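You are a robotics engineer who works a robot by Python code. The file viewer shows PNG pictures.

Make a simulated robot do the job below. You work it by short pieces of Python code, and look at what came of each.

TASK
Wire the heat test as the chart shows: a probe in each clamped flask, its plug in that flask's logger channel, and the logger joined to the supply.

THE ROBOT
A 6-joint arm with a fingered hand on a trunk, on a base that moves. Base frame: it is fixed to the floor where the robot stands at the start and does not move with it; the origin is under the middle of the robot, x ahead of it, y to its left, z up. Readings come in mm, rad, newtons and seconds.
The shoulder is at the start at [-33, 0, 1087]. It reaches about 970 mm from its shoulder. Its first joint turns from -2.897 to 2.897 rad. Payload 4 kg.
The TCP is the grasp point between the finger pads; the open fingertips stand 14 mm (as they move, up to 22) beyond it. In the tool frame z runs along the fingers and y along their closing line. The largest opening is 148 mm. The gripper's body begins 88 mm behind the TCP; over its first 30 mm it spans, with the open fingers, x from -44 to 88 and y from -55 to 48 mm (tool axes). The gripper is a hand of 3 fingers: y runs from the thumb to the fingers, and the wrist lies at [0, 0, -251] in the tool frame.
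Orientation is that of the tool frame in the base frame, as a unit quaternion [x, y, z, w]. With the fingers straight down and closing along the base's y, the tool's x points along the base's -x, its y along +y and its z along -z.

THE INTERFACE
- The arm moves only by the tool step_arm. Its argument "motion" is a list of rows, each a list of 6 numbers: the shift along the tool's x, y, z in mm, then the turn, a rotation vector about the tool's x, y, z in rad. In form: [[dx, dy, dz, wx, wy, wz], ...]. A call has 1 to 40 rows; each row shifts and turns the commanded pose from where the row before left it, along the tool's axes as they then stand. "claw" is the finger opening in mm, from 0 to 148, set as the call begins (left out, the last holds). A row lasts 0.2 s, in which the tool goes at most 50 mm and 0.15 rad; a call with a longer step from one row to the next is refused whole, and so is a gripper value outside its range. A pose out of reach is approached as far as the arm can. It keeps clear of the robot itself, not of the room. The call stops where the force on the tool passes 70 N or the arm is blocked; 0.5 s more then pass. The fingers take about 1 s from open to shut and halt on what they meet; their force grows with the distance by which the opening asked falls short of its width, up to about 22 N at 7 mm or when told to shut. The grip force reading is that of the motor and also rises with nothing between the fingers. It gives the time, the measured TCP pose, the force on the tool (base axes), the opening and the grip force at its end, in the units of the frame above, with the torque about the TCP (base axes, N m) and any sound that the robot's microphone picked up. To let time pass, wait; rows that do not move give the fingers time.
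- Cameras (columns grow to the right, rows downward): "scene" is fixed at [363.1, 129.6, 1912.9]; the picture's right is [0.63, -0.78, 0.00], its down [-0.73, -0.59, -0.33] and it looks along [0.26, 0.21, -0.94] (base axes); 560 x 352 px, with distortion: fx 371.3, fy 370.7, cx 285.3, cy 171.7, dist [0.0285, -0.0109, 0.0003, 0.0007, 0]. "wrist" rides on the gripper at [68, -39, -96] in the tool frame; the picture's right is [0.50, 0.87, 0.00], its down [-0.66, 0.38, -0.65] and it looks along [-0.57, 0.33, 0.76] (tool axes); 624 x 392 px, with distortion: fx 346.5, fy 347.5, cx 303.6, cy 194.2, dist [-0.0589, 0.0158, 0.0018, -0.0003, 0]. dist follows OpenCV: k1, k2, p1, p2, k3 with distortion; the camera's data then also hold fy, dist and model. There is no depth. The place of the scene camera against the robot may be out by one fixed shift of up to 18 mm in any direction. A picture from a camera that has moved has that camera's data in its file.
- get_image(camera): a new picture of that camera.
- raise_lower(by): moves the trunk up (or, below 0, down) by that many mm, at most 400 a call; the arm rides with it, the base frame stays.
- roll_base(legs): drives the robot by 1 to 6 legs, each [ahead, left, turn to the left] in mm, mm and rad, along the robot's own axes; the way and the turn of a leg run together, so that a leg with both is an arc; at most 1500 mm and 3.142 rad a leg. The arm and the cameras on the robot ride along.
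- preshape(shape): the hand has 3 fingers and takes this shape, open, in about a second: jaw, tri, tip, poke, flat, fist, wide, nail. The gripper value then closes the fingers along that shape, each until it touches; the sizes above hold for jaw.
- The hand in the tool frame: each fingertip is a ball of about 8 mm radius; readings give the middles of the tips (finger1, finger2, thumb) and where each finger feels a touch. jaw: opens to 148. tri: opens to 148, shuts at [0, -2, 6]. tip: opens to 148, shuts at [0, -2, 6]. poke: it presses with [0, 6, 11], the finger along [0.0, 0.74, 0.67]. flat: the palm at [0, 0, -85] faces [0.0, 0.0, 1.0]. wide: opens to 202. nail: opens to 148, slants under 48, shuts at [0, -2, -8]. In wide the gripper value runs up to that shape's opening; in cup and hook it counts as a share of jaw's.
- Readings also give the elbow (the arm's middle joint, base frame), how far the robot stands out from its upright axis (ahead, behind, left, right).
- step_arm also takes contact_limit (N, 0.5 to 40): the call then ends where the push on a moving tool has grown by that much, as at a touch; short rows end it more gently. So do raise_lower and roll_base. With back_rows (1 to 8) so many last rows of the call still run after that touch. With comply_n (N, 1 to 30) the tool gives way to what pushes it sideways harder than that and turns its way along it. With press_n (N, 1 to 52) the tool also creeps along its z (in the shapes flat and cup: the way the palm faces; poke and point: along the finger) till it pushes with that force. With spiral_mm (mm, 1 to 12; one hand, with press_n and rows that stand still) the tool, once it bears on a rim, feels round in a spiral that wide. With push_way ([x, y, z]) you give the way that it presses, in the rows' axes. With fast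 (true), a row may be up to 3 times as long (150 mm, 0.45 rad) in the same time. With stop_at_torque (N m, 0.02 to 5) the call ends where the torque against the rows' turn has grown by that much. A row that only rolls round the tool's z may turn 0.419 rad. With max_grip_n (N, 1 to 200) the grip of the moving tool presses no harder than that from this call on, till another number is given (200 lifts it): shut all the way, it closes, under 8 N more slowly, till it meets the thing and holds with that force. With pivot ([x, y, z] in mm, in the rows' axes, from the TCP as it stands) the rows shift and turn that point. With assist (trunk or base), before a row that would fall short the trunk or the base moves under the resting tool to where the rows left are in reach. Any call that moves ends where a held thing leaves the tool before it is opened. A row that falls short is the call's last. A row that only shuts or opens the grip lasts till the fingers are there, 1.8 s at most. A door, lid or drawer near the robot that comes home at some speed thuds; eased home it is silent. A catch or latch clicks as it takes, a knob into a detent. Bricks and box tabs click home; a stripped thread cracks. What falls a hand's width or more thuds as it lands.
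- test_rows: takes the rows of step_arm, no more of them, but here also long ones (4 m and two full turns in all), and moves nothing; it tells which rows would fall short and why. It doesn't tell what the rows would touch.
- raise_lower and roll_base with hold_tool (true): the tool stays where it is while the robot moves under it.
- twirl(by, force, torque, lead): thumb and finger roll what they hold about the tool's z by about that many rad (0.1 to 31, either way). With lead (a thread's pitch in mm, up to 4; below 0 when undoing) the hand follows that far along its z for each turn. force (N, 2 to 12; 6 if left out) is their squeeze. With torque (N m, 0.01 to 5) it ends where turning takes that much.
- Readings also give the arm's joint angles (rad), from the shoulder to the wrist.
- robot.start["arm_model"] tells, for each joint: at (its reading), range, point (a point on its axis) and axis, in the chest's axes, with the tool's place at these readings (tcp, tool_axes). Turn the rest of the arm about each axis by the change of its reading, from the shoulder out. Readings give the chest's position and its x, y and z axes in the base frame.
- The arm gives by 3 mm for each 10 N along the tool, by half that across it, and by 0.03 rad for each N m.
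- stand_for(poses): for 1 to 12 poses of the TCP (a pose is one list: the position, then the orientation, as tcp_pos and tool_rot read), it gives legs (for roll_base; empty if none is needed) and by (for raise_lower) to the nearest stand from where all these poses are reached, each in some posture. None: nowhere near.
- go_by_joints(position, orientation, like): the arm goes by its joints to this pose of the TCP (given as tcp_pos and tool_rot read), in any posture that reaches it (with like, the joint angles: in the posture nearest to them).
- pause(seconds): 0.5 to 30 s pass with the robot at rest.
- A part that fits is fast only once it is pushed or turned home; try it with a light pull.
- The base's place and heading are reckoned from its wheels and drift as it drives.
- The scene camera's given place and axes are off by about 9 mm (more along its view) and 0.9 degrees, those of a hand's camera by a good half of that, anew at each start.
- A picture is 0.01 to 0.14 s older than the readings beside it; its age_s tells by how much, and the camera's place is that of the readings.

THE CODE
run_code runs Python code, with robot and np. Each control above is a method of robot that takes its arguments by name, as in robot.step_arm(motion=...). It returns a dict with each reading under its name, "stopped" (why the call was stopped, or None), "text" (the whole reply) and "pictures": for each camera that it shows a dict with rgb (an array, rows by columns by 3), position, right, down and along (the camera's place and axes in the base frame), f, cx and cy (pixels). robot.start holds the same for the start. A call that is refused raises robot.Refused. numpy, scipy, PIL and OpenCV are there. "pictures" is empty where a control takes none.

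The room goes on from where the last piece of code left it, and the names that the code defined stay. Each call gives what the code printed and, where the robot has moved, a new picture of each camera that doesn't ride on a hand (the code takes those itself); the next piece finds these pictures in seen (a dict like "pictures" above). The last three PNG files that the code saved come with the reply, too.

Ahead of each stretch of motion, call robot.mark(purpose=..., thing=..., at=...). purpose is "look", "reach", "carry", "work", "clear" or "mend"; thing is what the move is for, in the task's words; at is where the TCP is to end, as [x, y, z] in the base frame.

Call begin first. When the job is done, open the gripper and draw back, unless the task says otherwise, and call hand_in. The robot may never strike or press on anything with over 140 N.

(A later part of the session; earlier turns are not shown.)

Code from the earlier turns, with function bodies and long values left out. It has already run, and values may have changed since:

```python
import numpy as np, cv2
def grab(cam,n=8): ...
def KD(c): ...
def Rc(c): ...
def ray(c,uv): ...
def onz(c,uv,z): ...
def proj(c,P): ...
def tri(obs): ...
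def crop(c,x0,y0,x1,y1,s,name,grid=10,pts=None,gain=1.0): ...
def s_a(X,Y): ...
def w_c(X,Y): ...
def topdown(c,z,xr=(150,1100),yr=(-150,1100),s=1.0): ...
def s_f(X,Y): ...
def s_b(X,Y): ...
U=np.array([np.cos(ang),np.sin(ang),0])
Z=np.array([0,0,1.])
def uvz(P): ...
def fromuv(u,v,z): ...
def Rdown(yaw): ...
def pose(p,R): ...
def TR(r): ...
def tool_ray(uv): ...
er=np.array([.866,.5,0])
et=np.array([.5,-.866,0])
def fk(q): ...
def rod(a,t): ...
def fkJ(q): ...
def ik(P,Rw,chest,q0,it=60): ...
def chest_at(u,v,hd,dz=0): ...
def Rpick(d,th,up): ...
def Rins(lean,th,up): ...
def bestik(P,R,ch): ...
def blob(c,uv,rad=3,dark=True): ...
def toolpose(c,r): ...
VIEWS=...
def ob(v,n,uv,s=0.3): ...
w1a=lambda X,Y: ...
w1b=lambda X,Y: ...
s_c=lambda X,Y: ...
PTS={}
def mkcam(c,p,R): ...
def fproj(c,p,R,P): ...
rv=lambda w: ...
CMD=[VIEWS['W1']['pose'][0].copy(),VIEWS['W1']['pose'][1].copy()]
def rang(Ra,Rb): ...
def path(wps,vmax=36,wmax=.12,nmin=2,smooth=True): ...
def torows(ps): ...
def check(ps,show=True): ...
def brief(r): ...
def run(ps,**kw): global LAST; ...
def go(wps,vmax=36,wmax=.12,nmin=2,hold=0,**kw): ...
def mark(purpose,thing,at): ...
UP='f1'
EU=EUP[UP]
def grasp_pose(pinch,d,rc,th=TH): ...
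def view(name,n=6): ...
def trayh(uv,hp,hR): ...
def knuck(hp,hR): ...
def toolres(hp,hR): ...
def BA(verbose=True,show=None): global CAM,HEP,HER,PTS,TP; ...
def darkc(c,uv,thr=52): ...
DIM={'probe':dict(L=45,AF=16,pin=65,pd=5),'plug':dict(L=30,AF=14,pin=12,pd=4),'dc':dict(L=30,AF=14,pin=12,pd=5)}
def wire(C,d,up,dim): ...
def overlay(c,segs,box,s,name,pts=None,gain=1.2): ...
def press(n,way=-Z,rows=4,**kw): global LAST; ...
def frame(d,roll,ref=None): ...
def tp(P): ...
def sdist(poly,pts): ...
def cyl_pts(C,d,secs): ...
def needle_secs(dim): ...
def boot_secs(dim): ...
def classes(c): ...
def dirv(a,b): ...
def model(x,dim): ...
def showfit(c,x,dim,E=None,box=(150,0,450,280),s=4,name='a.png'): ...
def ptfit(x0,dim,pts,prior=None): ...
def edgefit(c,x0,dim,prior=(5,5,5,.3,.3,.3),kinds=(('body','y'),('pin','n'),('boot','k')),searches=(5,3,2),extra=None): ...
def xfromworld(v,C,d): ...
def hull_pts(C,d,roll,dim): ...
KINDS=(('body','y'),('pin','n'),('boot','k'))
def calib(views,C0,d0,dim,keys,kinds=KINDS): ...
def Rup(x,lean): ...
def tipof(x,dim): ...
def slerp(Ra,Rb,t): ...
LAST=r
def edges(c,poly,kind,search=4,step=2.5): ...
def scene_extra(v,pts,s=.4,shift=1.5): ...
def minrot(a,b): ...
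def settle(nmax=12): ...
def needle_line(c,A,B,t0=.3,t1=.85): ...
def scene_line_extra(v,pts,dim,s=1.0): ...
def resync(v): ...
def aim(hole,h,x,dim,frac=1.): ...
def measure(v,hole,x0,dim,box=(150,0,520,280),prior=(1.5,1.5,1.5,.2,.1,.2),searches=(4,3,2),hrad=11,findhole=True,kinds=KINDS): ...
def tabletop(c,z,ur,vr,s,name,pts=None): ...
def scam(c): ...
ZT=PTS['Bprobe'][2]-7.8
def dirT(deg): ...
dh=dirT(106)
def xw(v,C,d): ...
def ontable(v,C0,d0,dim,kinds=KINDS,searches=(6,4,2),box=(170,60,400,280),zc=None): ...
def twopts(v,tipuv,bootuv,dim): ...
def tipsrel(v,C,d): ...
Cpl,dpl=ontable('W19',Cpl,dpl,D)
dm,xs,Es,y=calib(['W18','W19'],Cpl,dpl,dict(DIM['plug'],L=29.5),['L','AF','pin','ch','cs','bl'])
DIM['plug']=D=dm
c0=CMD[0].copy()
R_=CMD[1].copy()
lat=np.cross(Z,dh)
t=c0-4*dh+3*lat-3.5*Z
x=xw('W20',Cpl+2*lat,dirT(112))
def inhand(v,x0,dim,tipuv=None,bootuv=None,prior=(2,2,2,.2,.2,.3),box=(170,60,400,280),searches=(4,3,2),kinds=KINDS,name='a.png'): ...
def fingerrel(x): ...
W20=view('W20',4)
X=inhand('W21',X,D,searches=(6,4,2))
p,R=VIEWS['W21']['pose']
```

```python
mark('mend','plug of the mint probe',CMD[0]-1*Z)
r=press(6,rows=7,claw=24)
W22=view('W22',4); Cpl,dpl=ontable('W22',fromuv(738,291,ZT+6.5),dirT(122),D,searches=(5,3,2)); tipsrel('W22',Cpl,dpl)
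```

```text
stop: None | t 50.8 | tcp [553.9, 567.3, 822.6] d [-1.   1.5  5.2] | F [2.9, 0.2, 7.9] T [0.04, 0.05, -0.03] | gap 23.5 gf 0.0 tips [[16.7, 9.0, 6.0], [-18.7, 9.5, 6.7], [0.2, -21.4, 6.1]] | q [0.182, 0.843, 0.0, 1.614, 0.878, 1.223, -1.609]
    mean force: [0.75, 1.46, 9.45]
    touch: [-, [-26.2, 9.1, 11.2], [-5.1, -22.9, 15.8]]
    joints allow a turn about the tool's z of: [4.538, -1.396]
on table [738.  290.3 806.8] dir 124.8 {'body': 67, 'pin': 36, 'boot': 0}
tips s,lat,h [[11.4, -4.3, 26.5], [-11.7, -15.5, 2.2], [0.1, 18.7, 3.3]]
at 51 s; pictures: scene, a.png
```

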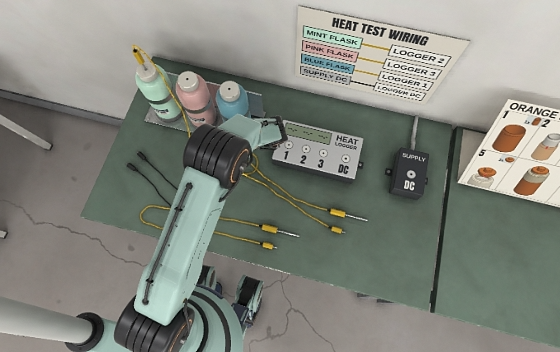

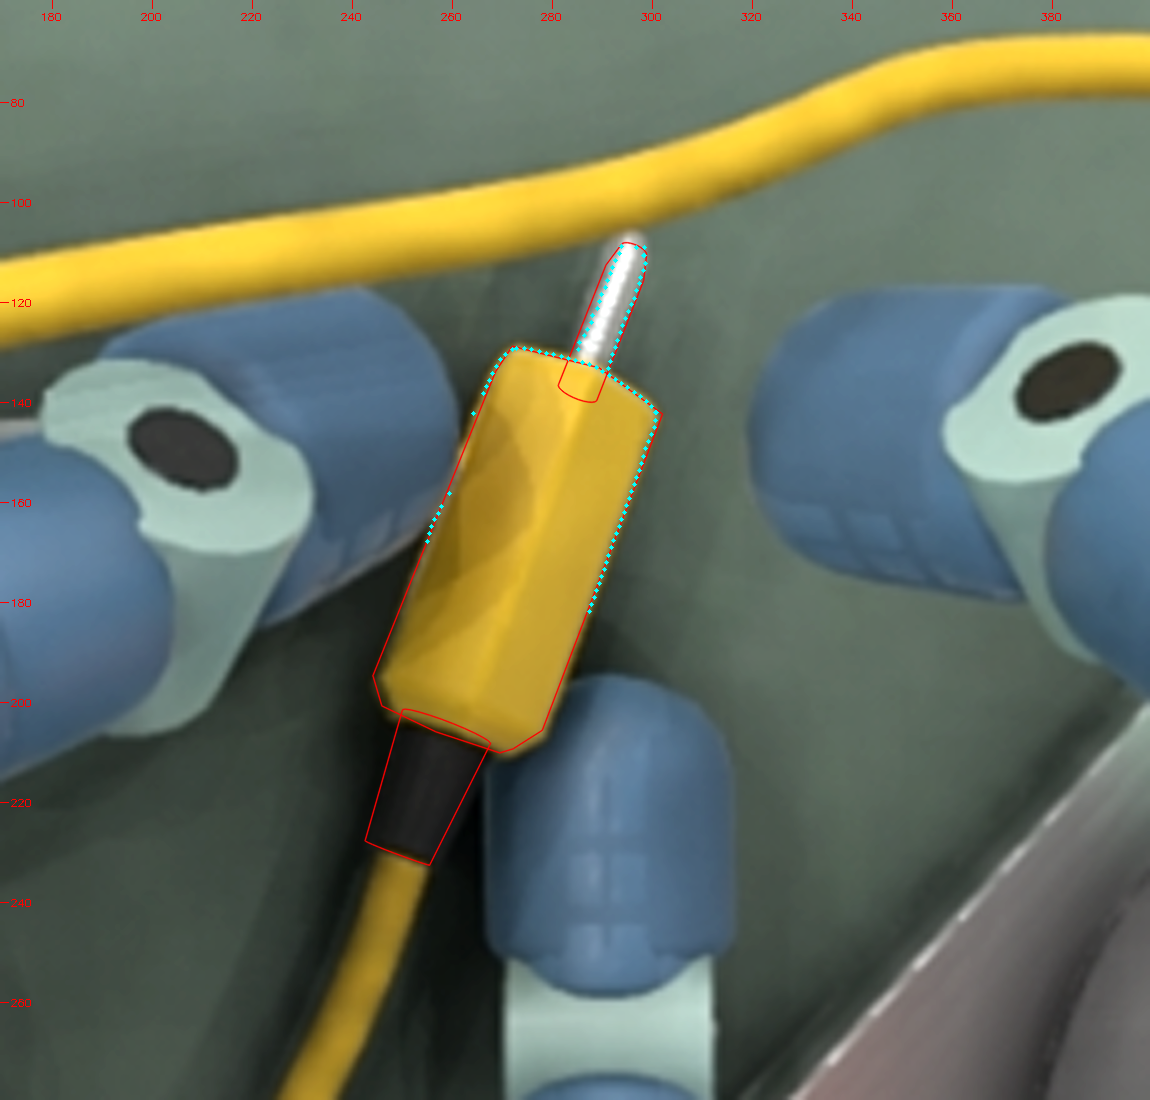

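```python
resync('W22'); c0=CMD[0].copy(); R_=CMD[1].copy()
r=run([(c0-.5*Z,R_)]+[(c0-1*Z,R_)]*5,claw=0,max_grip_n=7.5)
settle(); W23=view('W23',4)
x=xw('W23',Cpl,dirT(120)); X=inhand('W23',x,D,searches=(4,3,2))
```

```text
stop: None | t 52.5 | tcp [554.6, 567.5, 818.8] d [-0.6  0.5 -2.3] | F [0.2, -0.3, 3.1] T [0.03, 0.01, 0.02] | gap 9.4 gf 5.1 tips [[2.5, 2.1, 4.2], [-10.0, 8.2, 5.2], [0.4, -12.3, 4.9]] | q [0.183, 0.848, 0.0, 1.613, 0.876, 1.222, -1.613]
    mean force: [-0.76, -0.31, 2.44]
    touch: [[0.1, -0.4, 10.6], [-9.3, 3.3, 4.7], [-3.6, -8.9, 7.6]]
    joints allow a turn about the tool's z of: [4.538, -1.396]
x [-6.2 -3.4 12.1] [ 50.9 -17.  -22.6] sd [0.9 0.3 1.6] [1.5 1.1 4.5] {'body': 14, 'pin': 31, 'boot': 0} C [738.7 290.7 806.1] d [-0.544  0.839  0.017]
finger s,rad,ang [(0.2, 13.0, 101), (-7.1, 12.1, 158), (-1.4, 13.2, 34)]
at 53 s; pictures: scene, a.png
```

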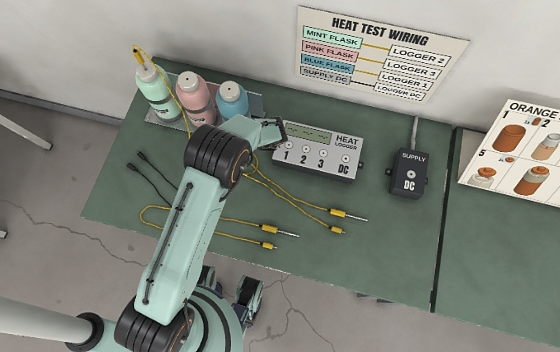

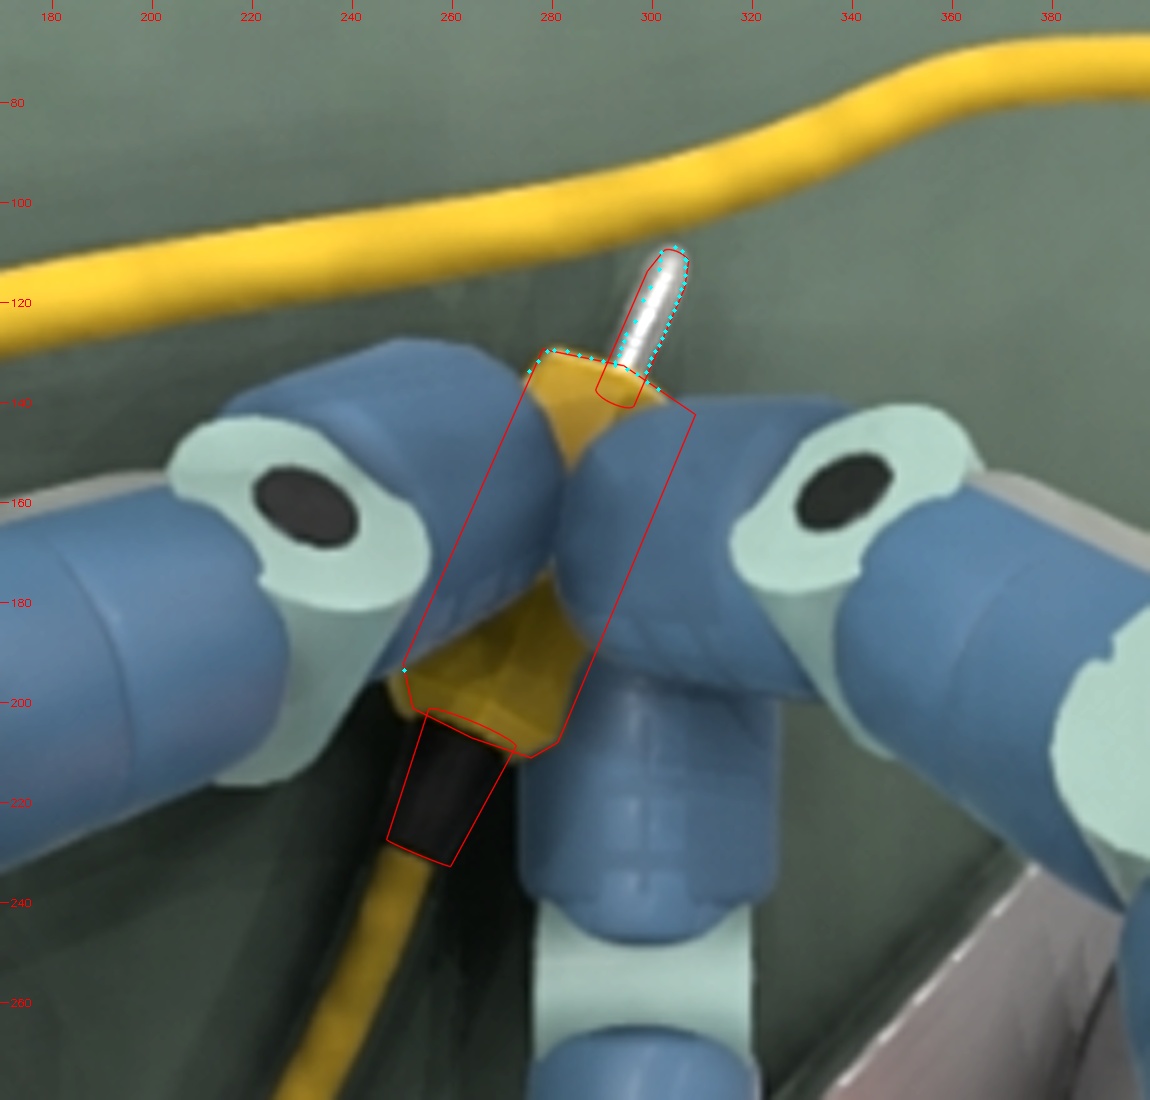

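```python
mark('carry','plug of the mint probe to logger 2',PTS['L2']+25*Z)
resync('W23')
r=go([(CMD[0]+8*Z,None),(CMD[0]+28*Z-10*dh-5*U,None)],vmax=7,hold=2)
print(settle()); W24=view('W24',4)
crop(W24,170,60,400,280,5,'b.png',grid=20,gain=1.2)
x=inhand('W24',X,D,searches=(5,3,2))
```

```text
rows 7 margin 0.75 jump 0.01 err 0.0 min|j5| 1.23 [ 0.2   0.79  0.    1.63  0.85  1.26 -1.59]
stop: stopped in row 5: the held thing left the tool; the commanded pose is now the measured one | t 53.8 | tcp [555.1, 566.5, 830.7] d [0. 0. 0.] | F [0.3, 0.8, -0.1] T [0.02, 0.03, 0.0] | gap 0.1 gf 5.2 tips [[5.3, 4.3, 6.8], [-7.6, 5.5, 6.9], [0.0, -7.5, 7.0]] | q [0.183, 0.824, 0.0, 1.623, 0.873, 1.23, -1.6]
    joints allow a turn about the tool's z of: [4.538, -1.396]
    stopped in row 5: the held thing left the tool; the commanded pose is now the measured one
1
x [-6.8 -3.6 11.7] [ 47.  -13.9 -22.6] sd [1.6 1.9 1.7] [10.9  7.8 17.2] {'body': 0, 'pin': 0, 'boot': 3} C [739.3 290.2 816.9] d [-0.498  0.863  0.083]
finger s,rad,ang [(5.9, 14.1, 109), (-2.9, 9.9, 152), (0.9, 9.1, 52)]
at 54 s; pictures: scene, b.png, a.png
```

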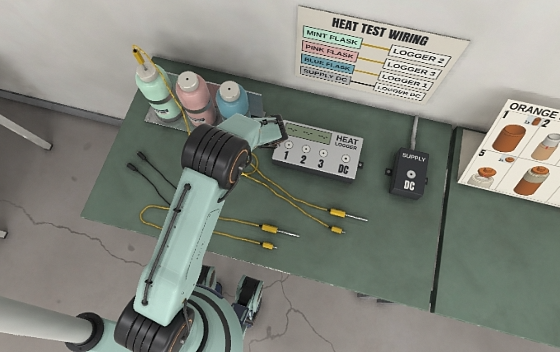

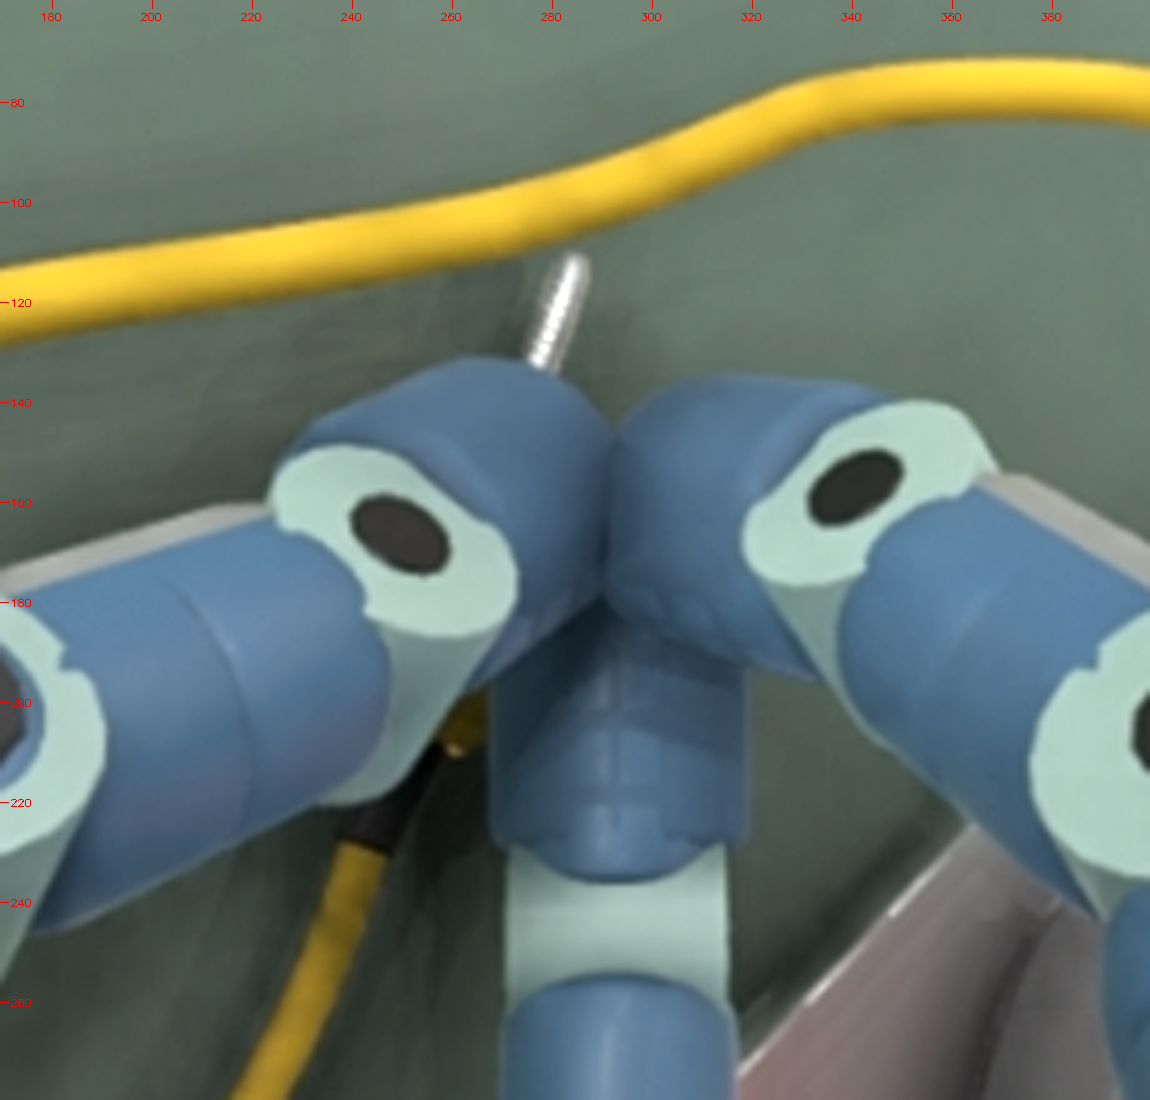

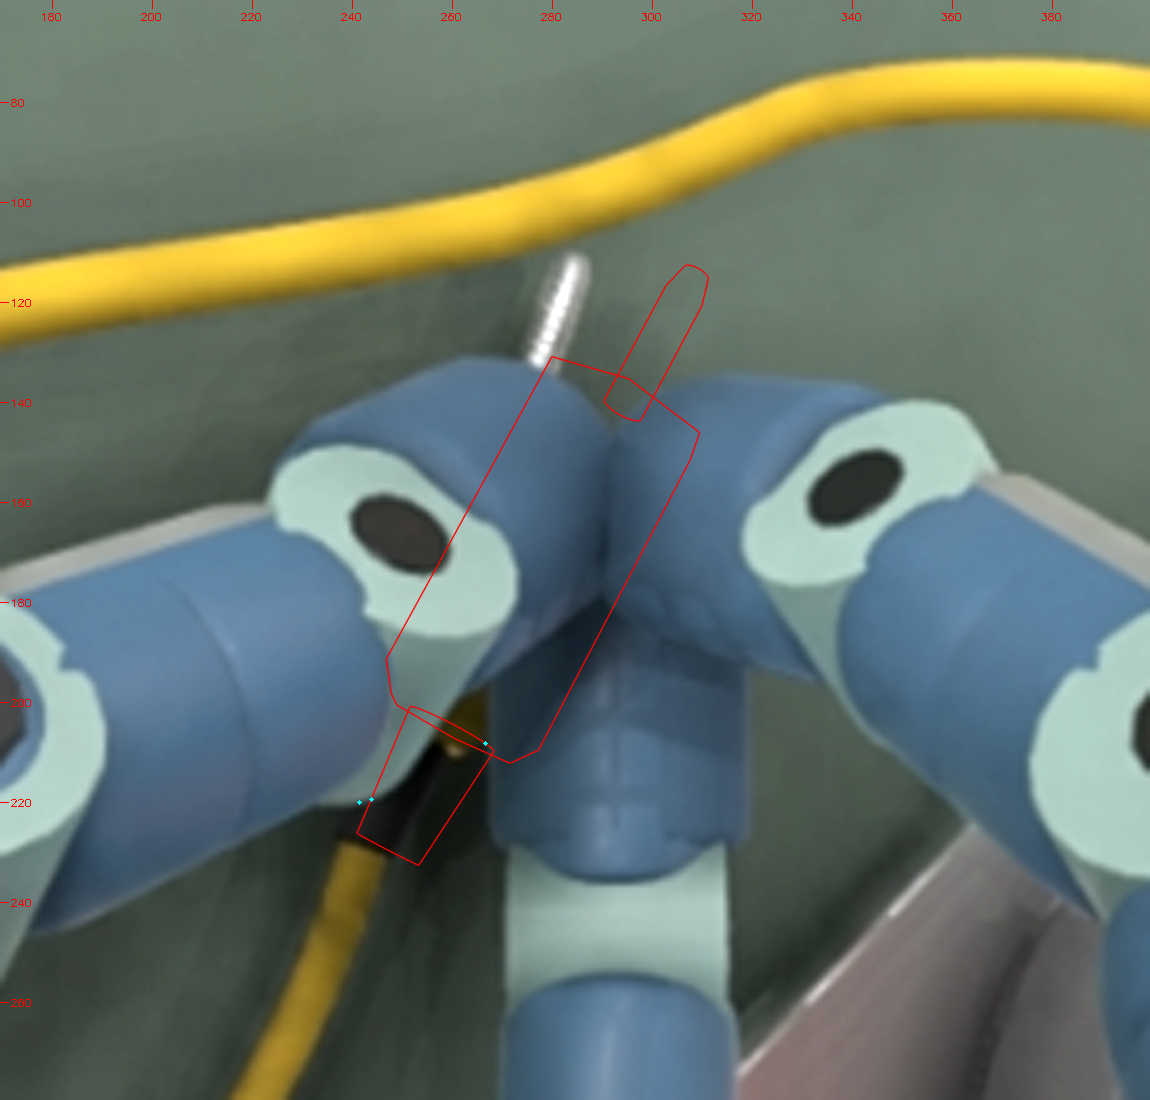

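```python
resync('W24')
mark('mend','plug of the mint probe',fromuv(690,245,895))
Rn=Rpick(dirT(108),np.radians(35),UP)
r=go([(CMD[0]+25*Z-12*dh-8*U,slerp(CMD[1],Rn,.3)),(fromuv(685,235,905),Rn)],vmax=22,wmax=.08,claw=60)
r=robot.preshape(shape='nail'); LAST=r; brief(r)
W25=view('W25',4); crop(W25,0,0,624,392,2,'a.png',grid=50)
```

```text
rows 7 margin 0.66 jump 0.07 err 0.0 min|j5| 1.06 [ 0.21  0.46  0.    1.91  0.64  1.06 -1.5 ]
stop: None | t 55.8 | tcp [525.0, 497.6, 906.6] d [-1.3  0.2  1.6] | F [0.0, -0.4, 0.4] T [0.01, -0.02, -0.01] | gap 59.2 gf 0.1 tips [[33.4, 19.2, 6.0], [-32.8, 19.2, 6.2], [0.0, -37.9, 5.8]] | q [0.213, 0.452, 0.0, 1.915, 0.646, 1.058, -1.504]
    joints allow a turn about the tool's z of: [4.363, -1.396]
stop: None | t 56.7 | tcp [525.0, 497.7, 906.5] d [-1.3  0.3  1.5] | F [-0.2, -0.3, -0.3] T [-0.01, 0.02, 0.04] | gap 142.3 gf 0.2 tips [[70.7, 41.3, 6.1], [-71.1, 40.3, 6.7], [0.0, -80.9, 5.3]] | q [0.211, 0.454, 0.0, 1.913, 0.646, 1.059, -1.504]
at 57 s; pictures: scene, a.png
```

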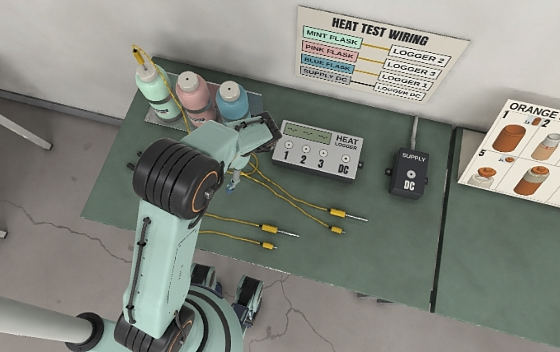

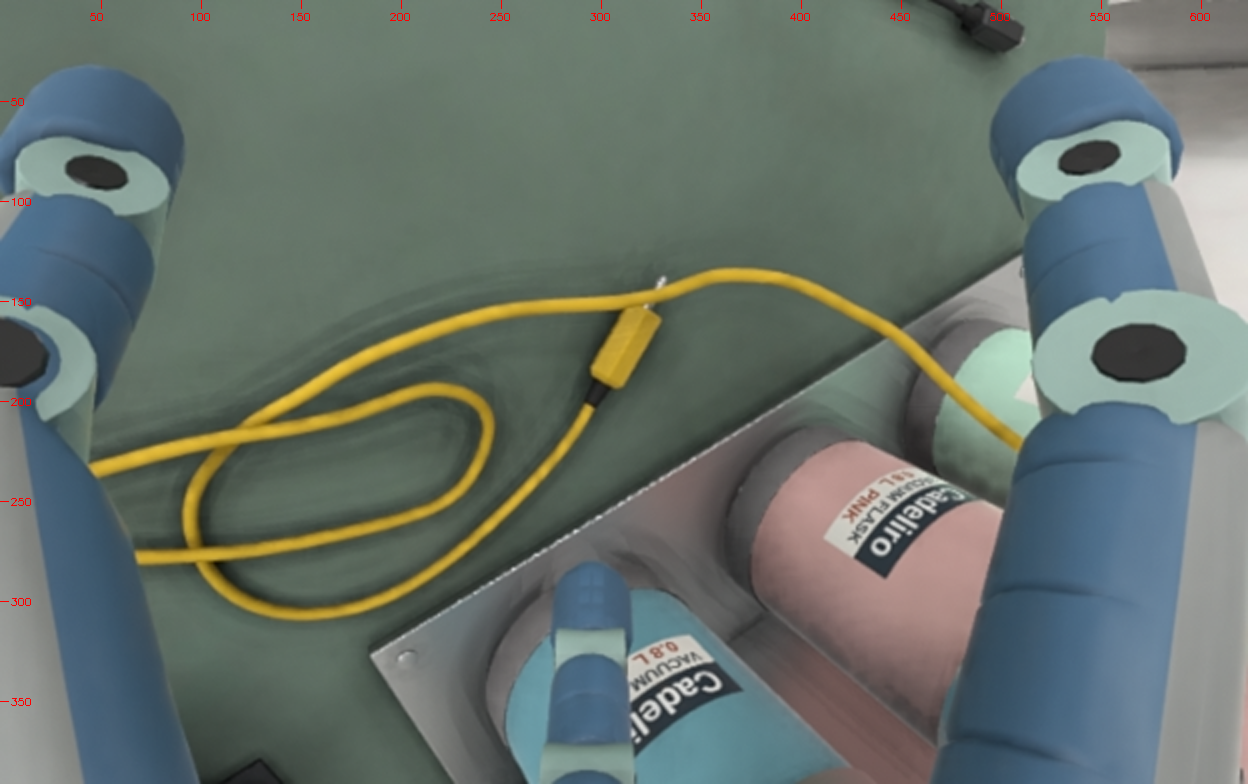

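```python
Cpl,dpl=twopts('W25',(331.5,138.5),(295.5,201),D); Cpl,dpl=ontable('W25',Cpl,dpl,D,searches=(3,2),box=(240,100,380,230),kinds=(KINDS[0],KINDS[2]))
resync('W25')
Rn=Rpick(dirT(110),np.radians(35),UP)
r=go([(Cpl-12*dpl+48*Z,Rn)],vmax=16,claw=28,hold=1)
W26=view('W26',4); crop(W26,130,80,470,330,4,'b.png',grid=20,pts=tp(LAST['fingertips']),gain=1.3)
```

```text
len 51.9 52.60784736452909
on table [739.1 290.8 806.8] dir 126.9 {'body': 62, 'boot': 14}
rows 8 margin 0.67 jump 0.04 err 0.1 min|j5| 1.04 [ 0.1   0.66  0.    1.68  0.66  1.04 -1.43]
stop: None | t 59.0 | tcp [562.0, 564.9, 854.7] d [-1.   0.  -0.1] | F [-0.5, 0.1, 0.3] T [-0.02, -0.01, -0.03] | gap 29.2 gf 0.1 tips [[19.4, 11.0, -8.1], [-17.8, 10.0, -8.2], [0.6, -24.7, -7.0]] | q [0.096, 0.656, 0.0, 1.688, 0.665, 1.04, -1.431]
    touch: [-, [-60.6, 33.2, -48.5], -]
    joints allow a turn about the tool's z of: [4.363, -1.571]
at 59 s; pictures: scene, a.png, b.png
```

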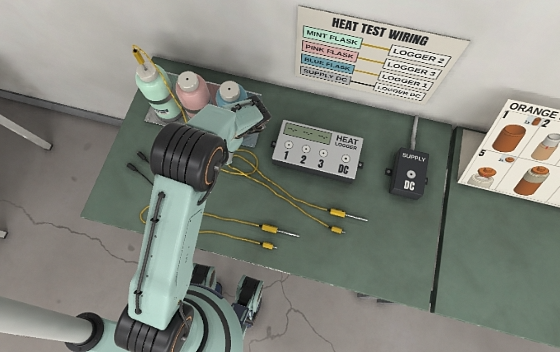

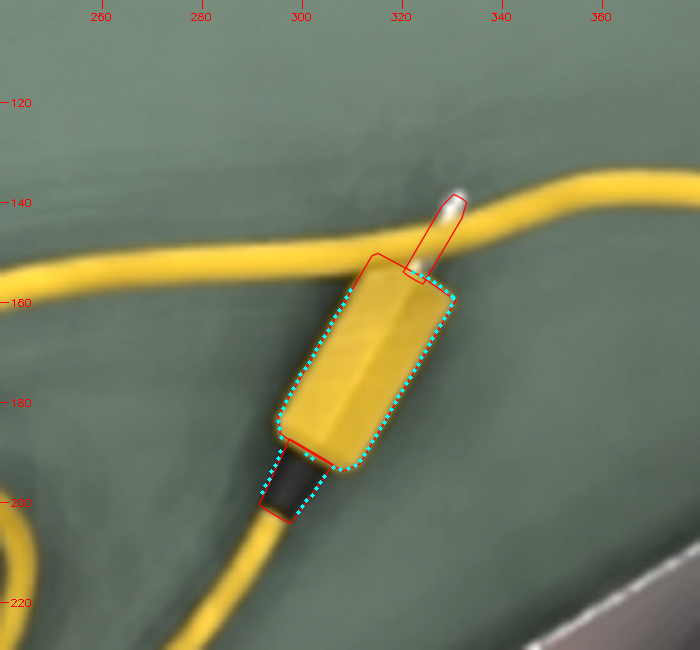

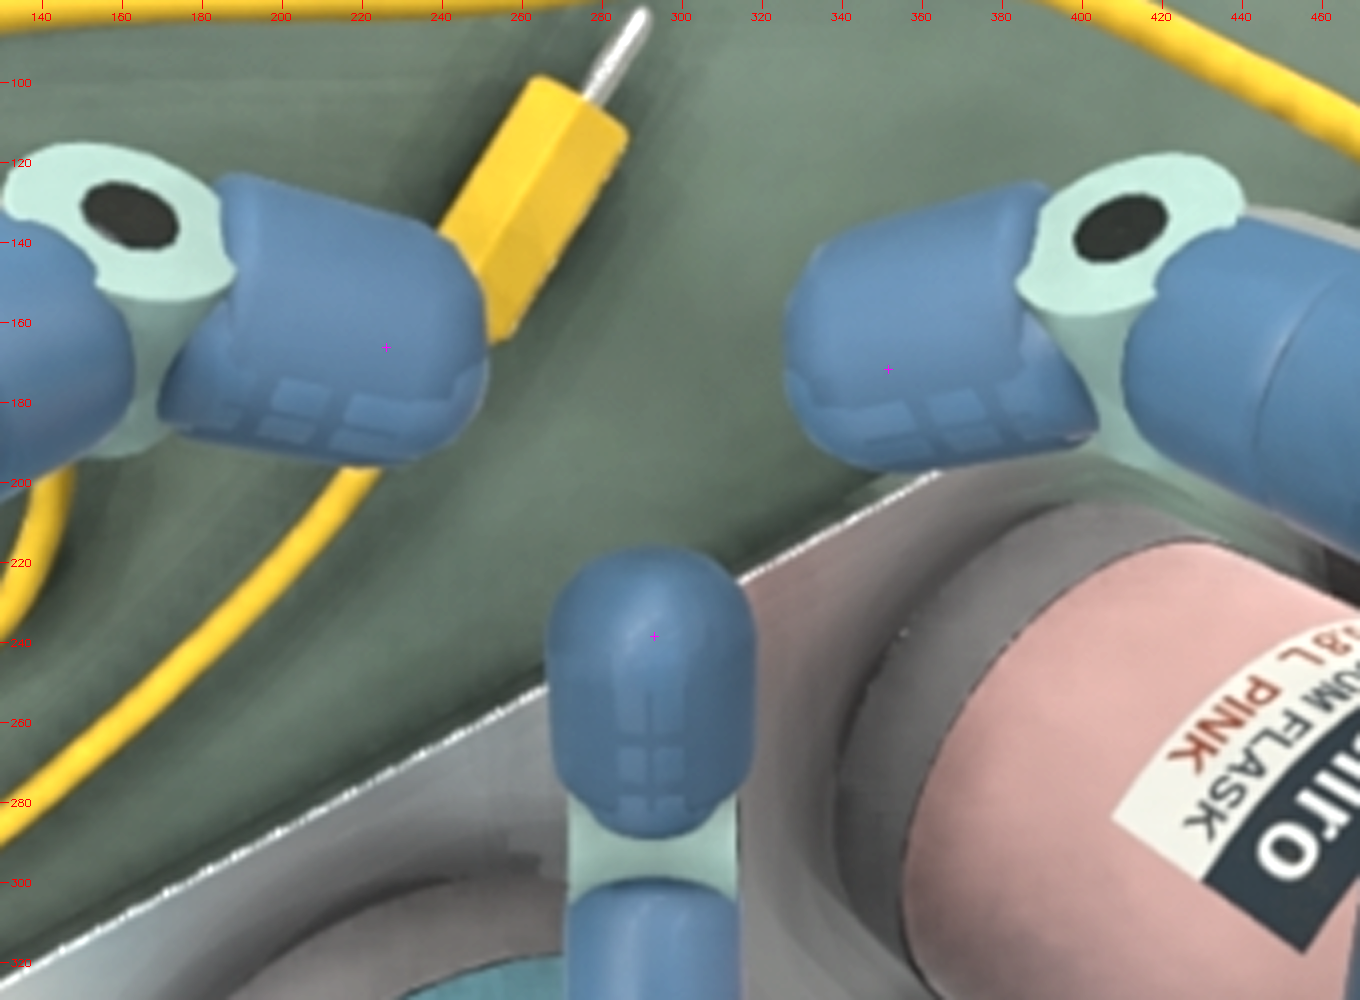

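```python
p,R=VIEWS['W26']['pose']; q=p+R@np.array([-60.6,33.2,-48.5]); print(uvz(q).round(1),np.linalg.norm((q-PTS['blue'])[:2]))
def knk(uv):
    o1,d1=trayh(uv,HEP,HER);P1=o1+d1*(8.7-o1@et)/(d1@et); return np.round([P1@er,P1[2]],1)
print('nail g28',knk((409.5,136.5)),'jaw 36',knk((402.6,128.2)),knk((489,181.5)),'jaw 23',knk((383.5,136)),'jaw shut',knk((340.5,157)))
crop(W26,0,0,624,392,2,'a.png',grid=50,gain=1.2)
S8=grab('scene',4); crop(S8,170,70,300,190,8,'b.png')
```

```text
[820.6 247.6 873.9] 43.81047486383877
nail g28 [ 42.8 -15.4] jaw 36 [ 42.1 -10.2] [ 53.7 -41.7] jaw 23 [36.3 -9.8] jaw shut [ 22.2 -10.3]
at 59 s; pictures: a.png, b.png
```

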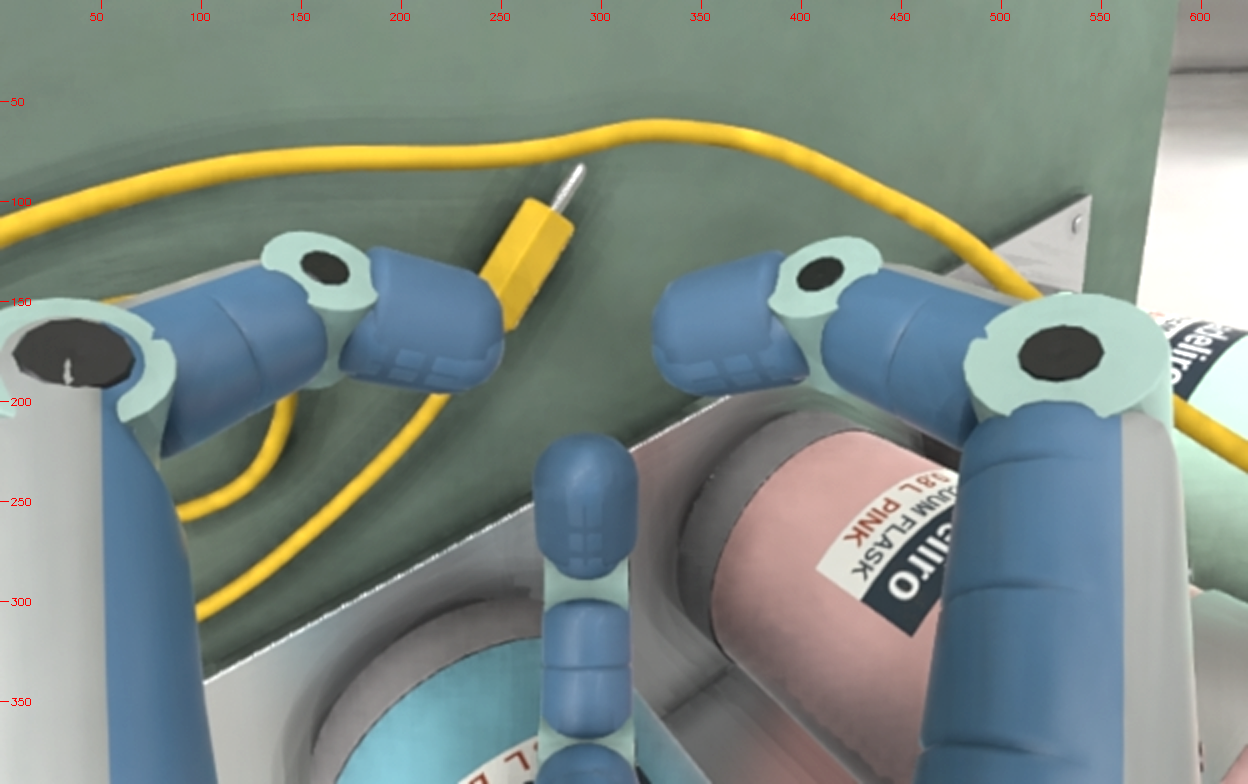

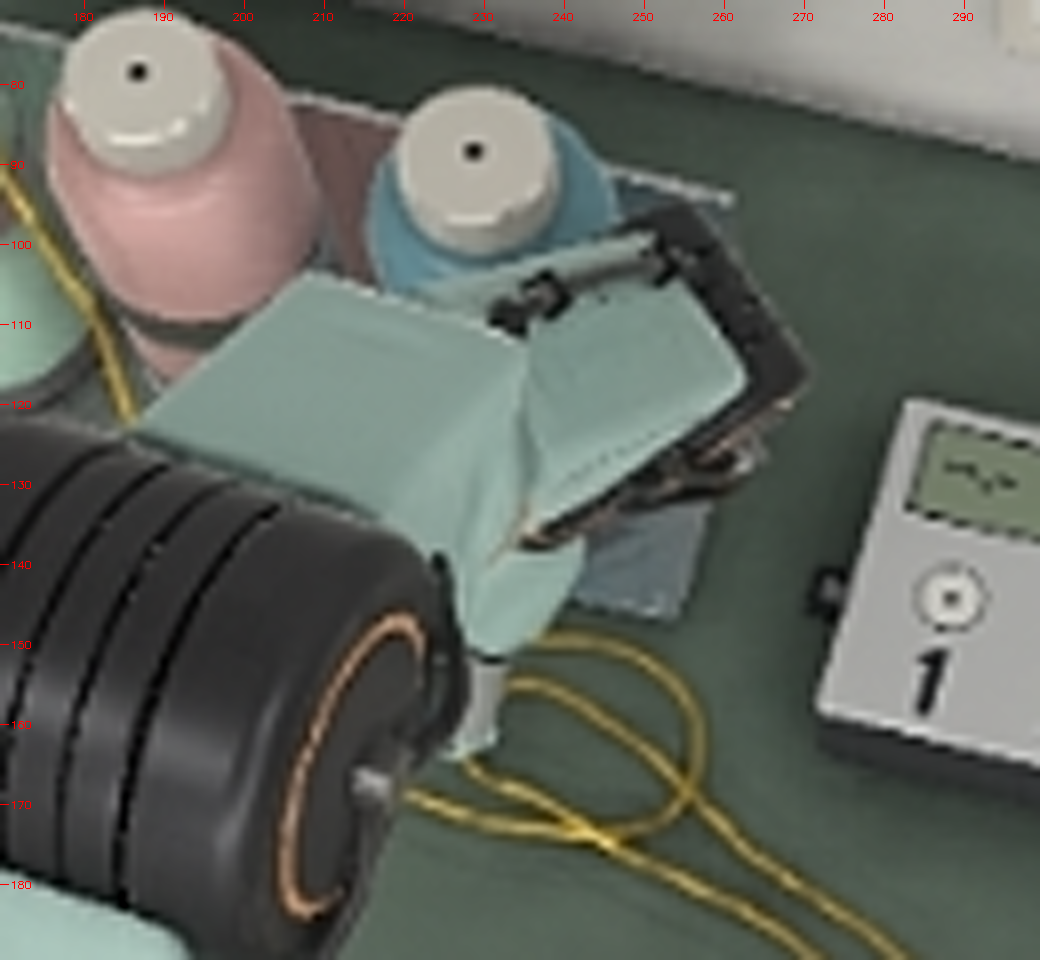

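```python
resync('W26')
TH=np.radians(58)
S9=grab('scene',8); tabletop(scam(S9),ZT+6,(560,720),(-260,-60),6,'a.png',pts=[PTS['Cplug'],PTS['Cprobe']])
dC=dirT(-90); pgC,RgC=grasp_pose(np.r_[PTS['Cplug'][:2],ZT+9.5]-7*dC,dC,19,TH); preC=pgC+32*Z-6*dC
Rm=Rpick(dirT(185),np.radians(5),UP)
Rm=slerp(CMD[1],RgC,.45); print(uvz(Rm[:,2]),uvz(Rm@EU))
wps=[(CMD[0]-30*U+15*Z,slerp(CMD[1],RgC,.02)),(fromuv(640,110,960),Rm)]
ps=path(wps); check(ps)
for p,R in ps[::2]+ps[-1:]: print(uvz(p).round(0),uvz(p-251*R[:,2]).round(0),uvz(p+R@HEP).round(0))
sv=list(CMD); CMD[:]=[ps[-1][0],ps[-1][1]]; ps2=path([(preC+45*Z-20*dC,slerp(Rm,RgC,.85)),(preC,RgC)]); CMD[:]=sv; check(ps+ps2)
for p,R in ps2[::2]+ps2[-1:]: print(uvz(p).round(0),uvz(p-251*R[:,2]).round(0),uvz(p+R@HEP).round(0))
print(robot.test_rows(motion=torows(ps+ps2))['text'])
```

```text
[-0.70115889 -0.14050499 -0.699024  ] [-0.71227736  0.09374723  0.69560938]
rows 13 margin 0.40 jump 0.10 err 0.0 min|j5| 1.04 [ 0.1   0.57  0.    1.59 -0.2   1.6  -2.08]
[731. 283. 861.] [ 784.  149. 1067.] [677. 239. 965.]
[708. 265. 884.] [ 791.  144. 1088.] [666. 214. 990.]
[695. 237. 907.] [ 812.  140. 1107.] [ 670.  179. 1015.]
[682. 206. 927.] [ 826.  140. 1122.] [ 675.  145. 1036.]
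[667. 172. 944.] [ 830.  143. 1132.] [ 679.  113. 1053.]
[650. 134. 956.] [ 825.  145. 1136.] [ 680.   81. 1065.]
[640. 110. 960.] [ 816.  145. 1135.] [ 680.   62. 1068.]
[640. 110. 960.] [ 816.  145. 1135.] [ 680.   62. 1068.]
rows 28 margin 0.31 jump 0.18 err 0.0 min|j5| 0.93 [ 0.33  0.63  0.    2.26 -1.84  0.93 -2.19]
[638.  99. 960.] [ 814.  142. 1134.] [ 681.   53. 1068.]
[628.  52. 957.] [ 799.  132. 1124.] [ 684.   16. 1063.]
[620.   5. 951.] [ 775.  123. 1109.] [ 687.  -16. 1054.]
[613. -36. 941.] [ 745.  116. 1091.] [ 687.  -40. 1041.]
[608. -71. 927.] [ 710.  108. 1070.] [ 686.  -57. 1024.]
[ 605. -101.  910.] [ 670.   98. 1048.] [ 682.  -69. 1003.]
[ 604. -125.  884.] [ 629.   85. 1018.] [676. -75. 973.]
[ 604. -136.  853.] [604.  77. 986.] [671. -77. 940.]
[ 604. -136.  853.] [604.  77. 986.] [671. -77. 940.]
every row is in reach
fingertips at the last pose, as now bent (base frame): [[608.0, 121.0, 876.0], [585.0, 129.0, 848.0], [621.0, 146.0, 846.0]]
at 59 s; pictures: scene, a.png
```

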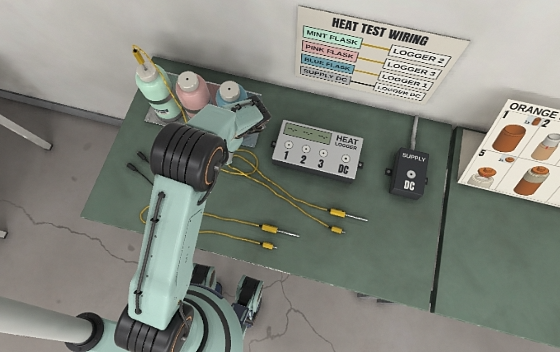

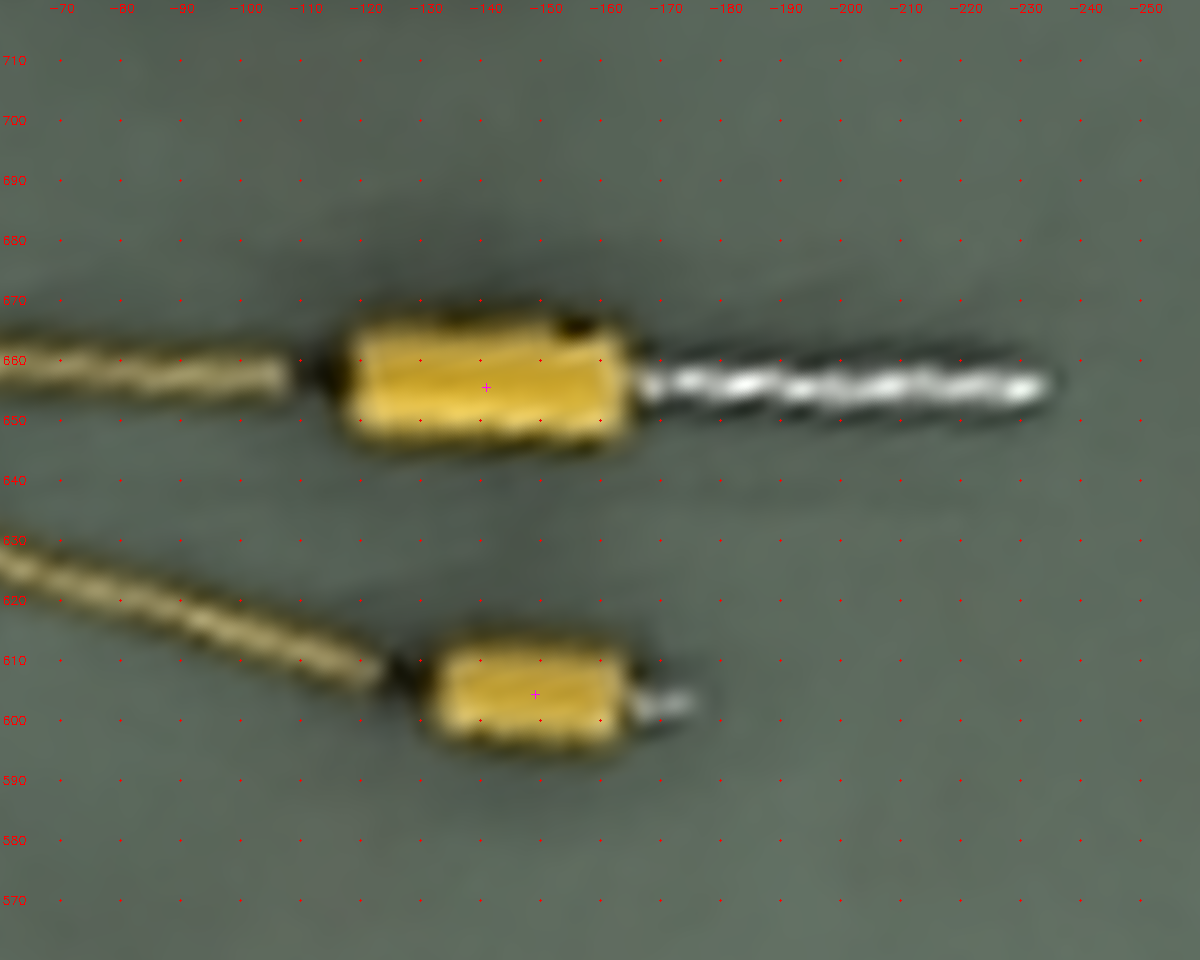

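```python
dC=dirT(-92); pgC,RgC=grasp_pose(np.r_[PTS['Cplug'][:2],ZT+9.5]-7*dC,dC,19,TH); preC=pgC+26*Z-4*dC
Rm=Rpick(dirT(178),np.radians(30),UP)
mark('reach','plug for logger channel 3',pgC)
r=go([(CMD[0]-30*U+15*Z,slerp(CMD[1],Rm,.04)),(fromuv(640,110,955),Rm)],claw=45)
r=robot.preshape(shape='jaw'); LAST=r
r=go([(preC+50*Z-20*dC,slerp(Rm,RgC,.85)),(preC,RgC)],claw=28)
W27=view('W27',4); crop(W27,0,0,624,392,2,'b.png',grid=50,pts=proj(CAM['W27'],[PTS[k] for k in ('Cplug','Cplugtip','Cprobe','Ctip')]))
Cpl,dpl=ontable('W27',PTS['Cplug'],dC,D,searches=(8,5,3,2)); tipsrel('W27',Cpl,dpl)
```

```text
rows 13 margin 0.65 jump 0.09 err 0.0 min|j5| 1.03 [ 0.19  0.41  0.    1.76 -0.05  1.33 -2.23]
stop: None | t 62.1 | tcp [536.6, 363.8, 954.1] d [-0.5 -1.2 -0.9] | F [1.0, -0.5, 0.3] T [-0.01, -0.01, -0.02] | gap 47.7 gf 0.1 tips [[25.9, 15.1, -7.6], [-27.2, 15.2, -7.7], [0.4, -30.0, -8.3]] | q [0.19, 0.414, 0.0, 1.756, -0.049, 1.335, -2.227]
    joints allow a turn about the tool's z of: [5.236, -0.698]
rows 16 margin 0.34 jump 0.18 err 0.0 min|j5| 0.91 [ 0.33  0.65  0.    2.23 -1.79  0.93 -2.21]
stop: None | t 66.6 | tcp [609.2, 122.4, 847.0] d [ 1.6 -2.   0. ] | F [-0.1, 0.1, 0.8] T [0.04, 0.0, -0.03] | gap 29.1 gf 0.0 tips [[18.2, 10.9, 6.3], [-19.0, 11.9, 5.4], [0.2, -22.6, 6.3]] | q [0.33, 0.651, 0.0, 2.225, -1.789, 0.934, -2.211]
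    joints allow a turn about the tool's z of: [5.236, -0.698]
on table [ 602.5 -148.9  806.8] dir -91.9 {'body': 6, 'pin': 12, 'boot': 11}
tips s,lat,h [[8.0, 1.4, 55.2], [-9.8, -18.1, 28.9], [-9.0, 21.4, 27.7]]
at 67 s; pictures: scene, b.png, a.png
```

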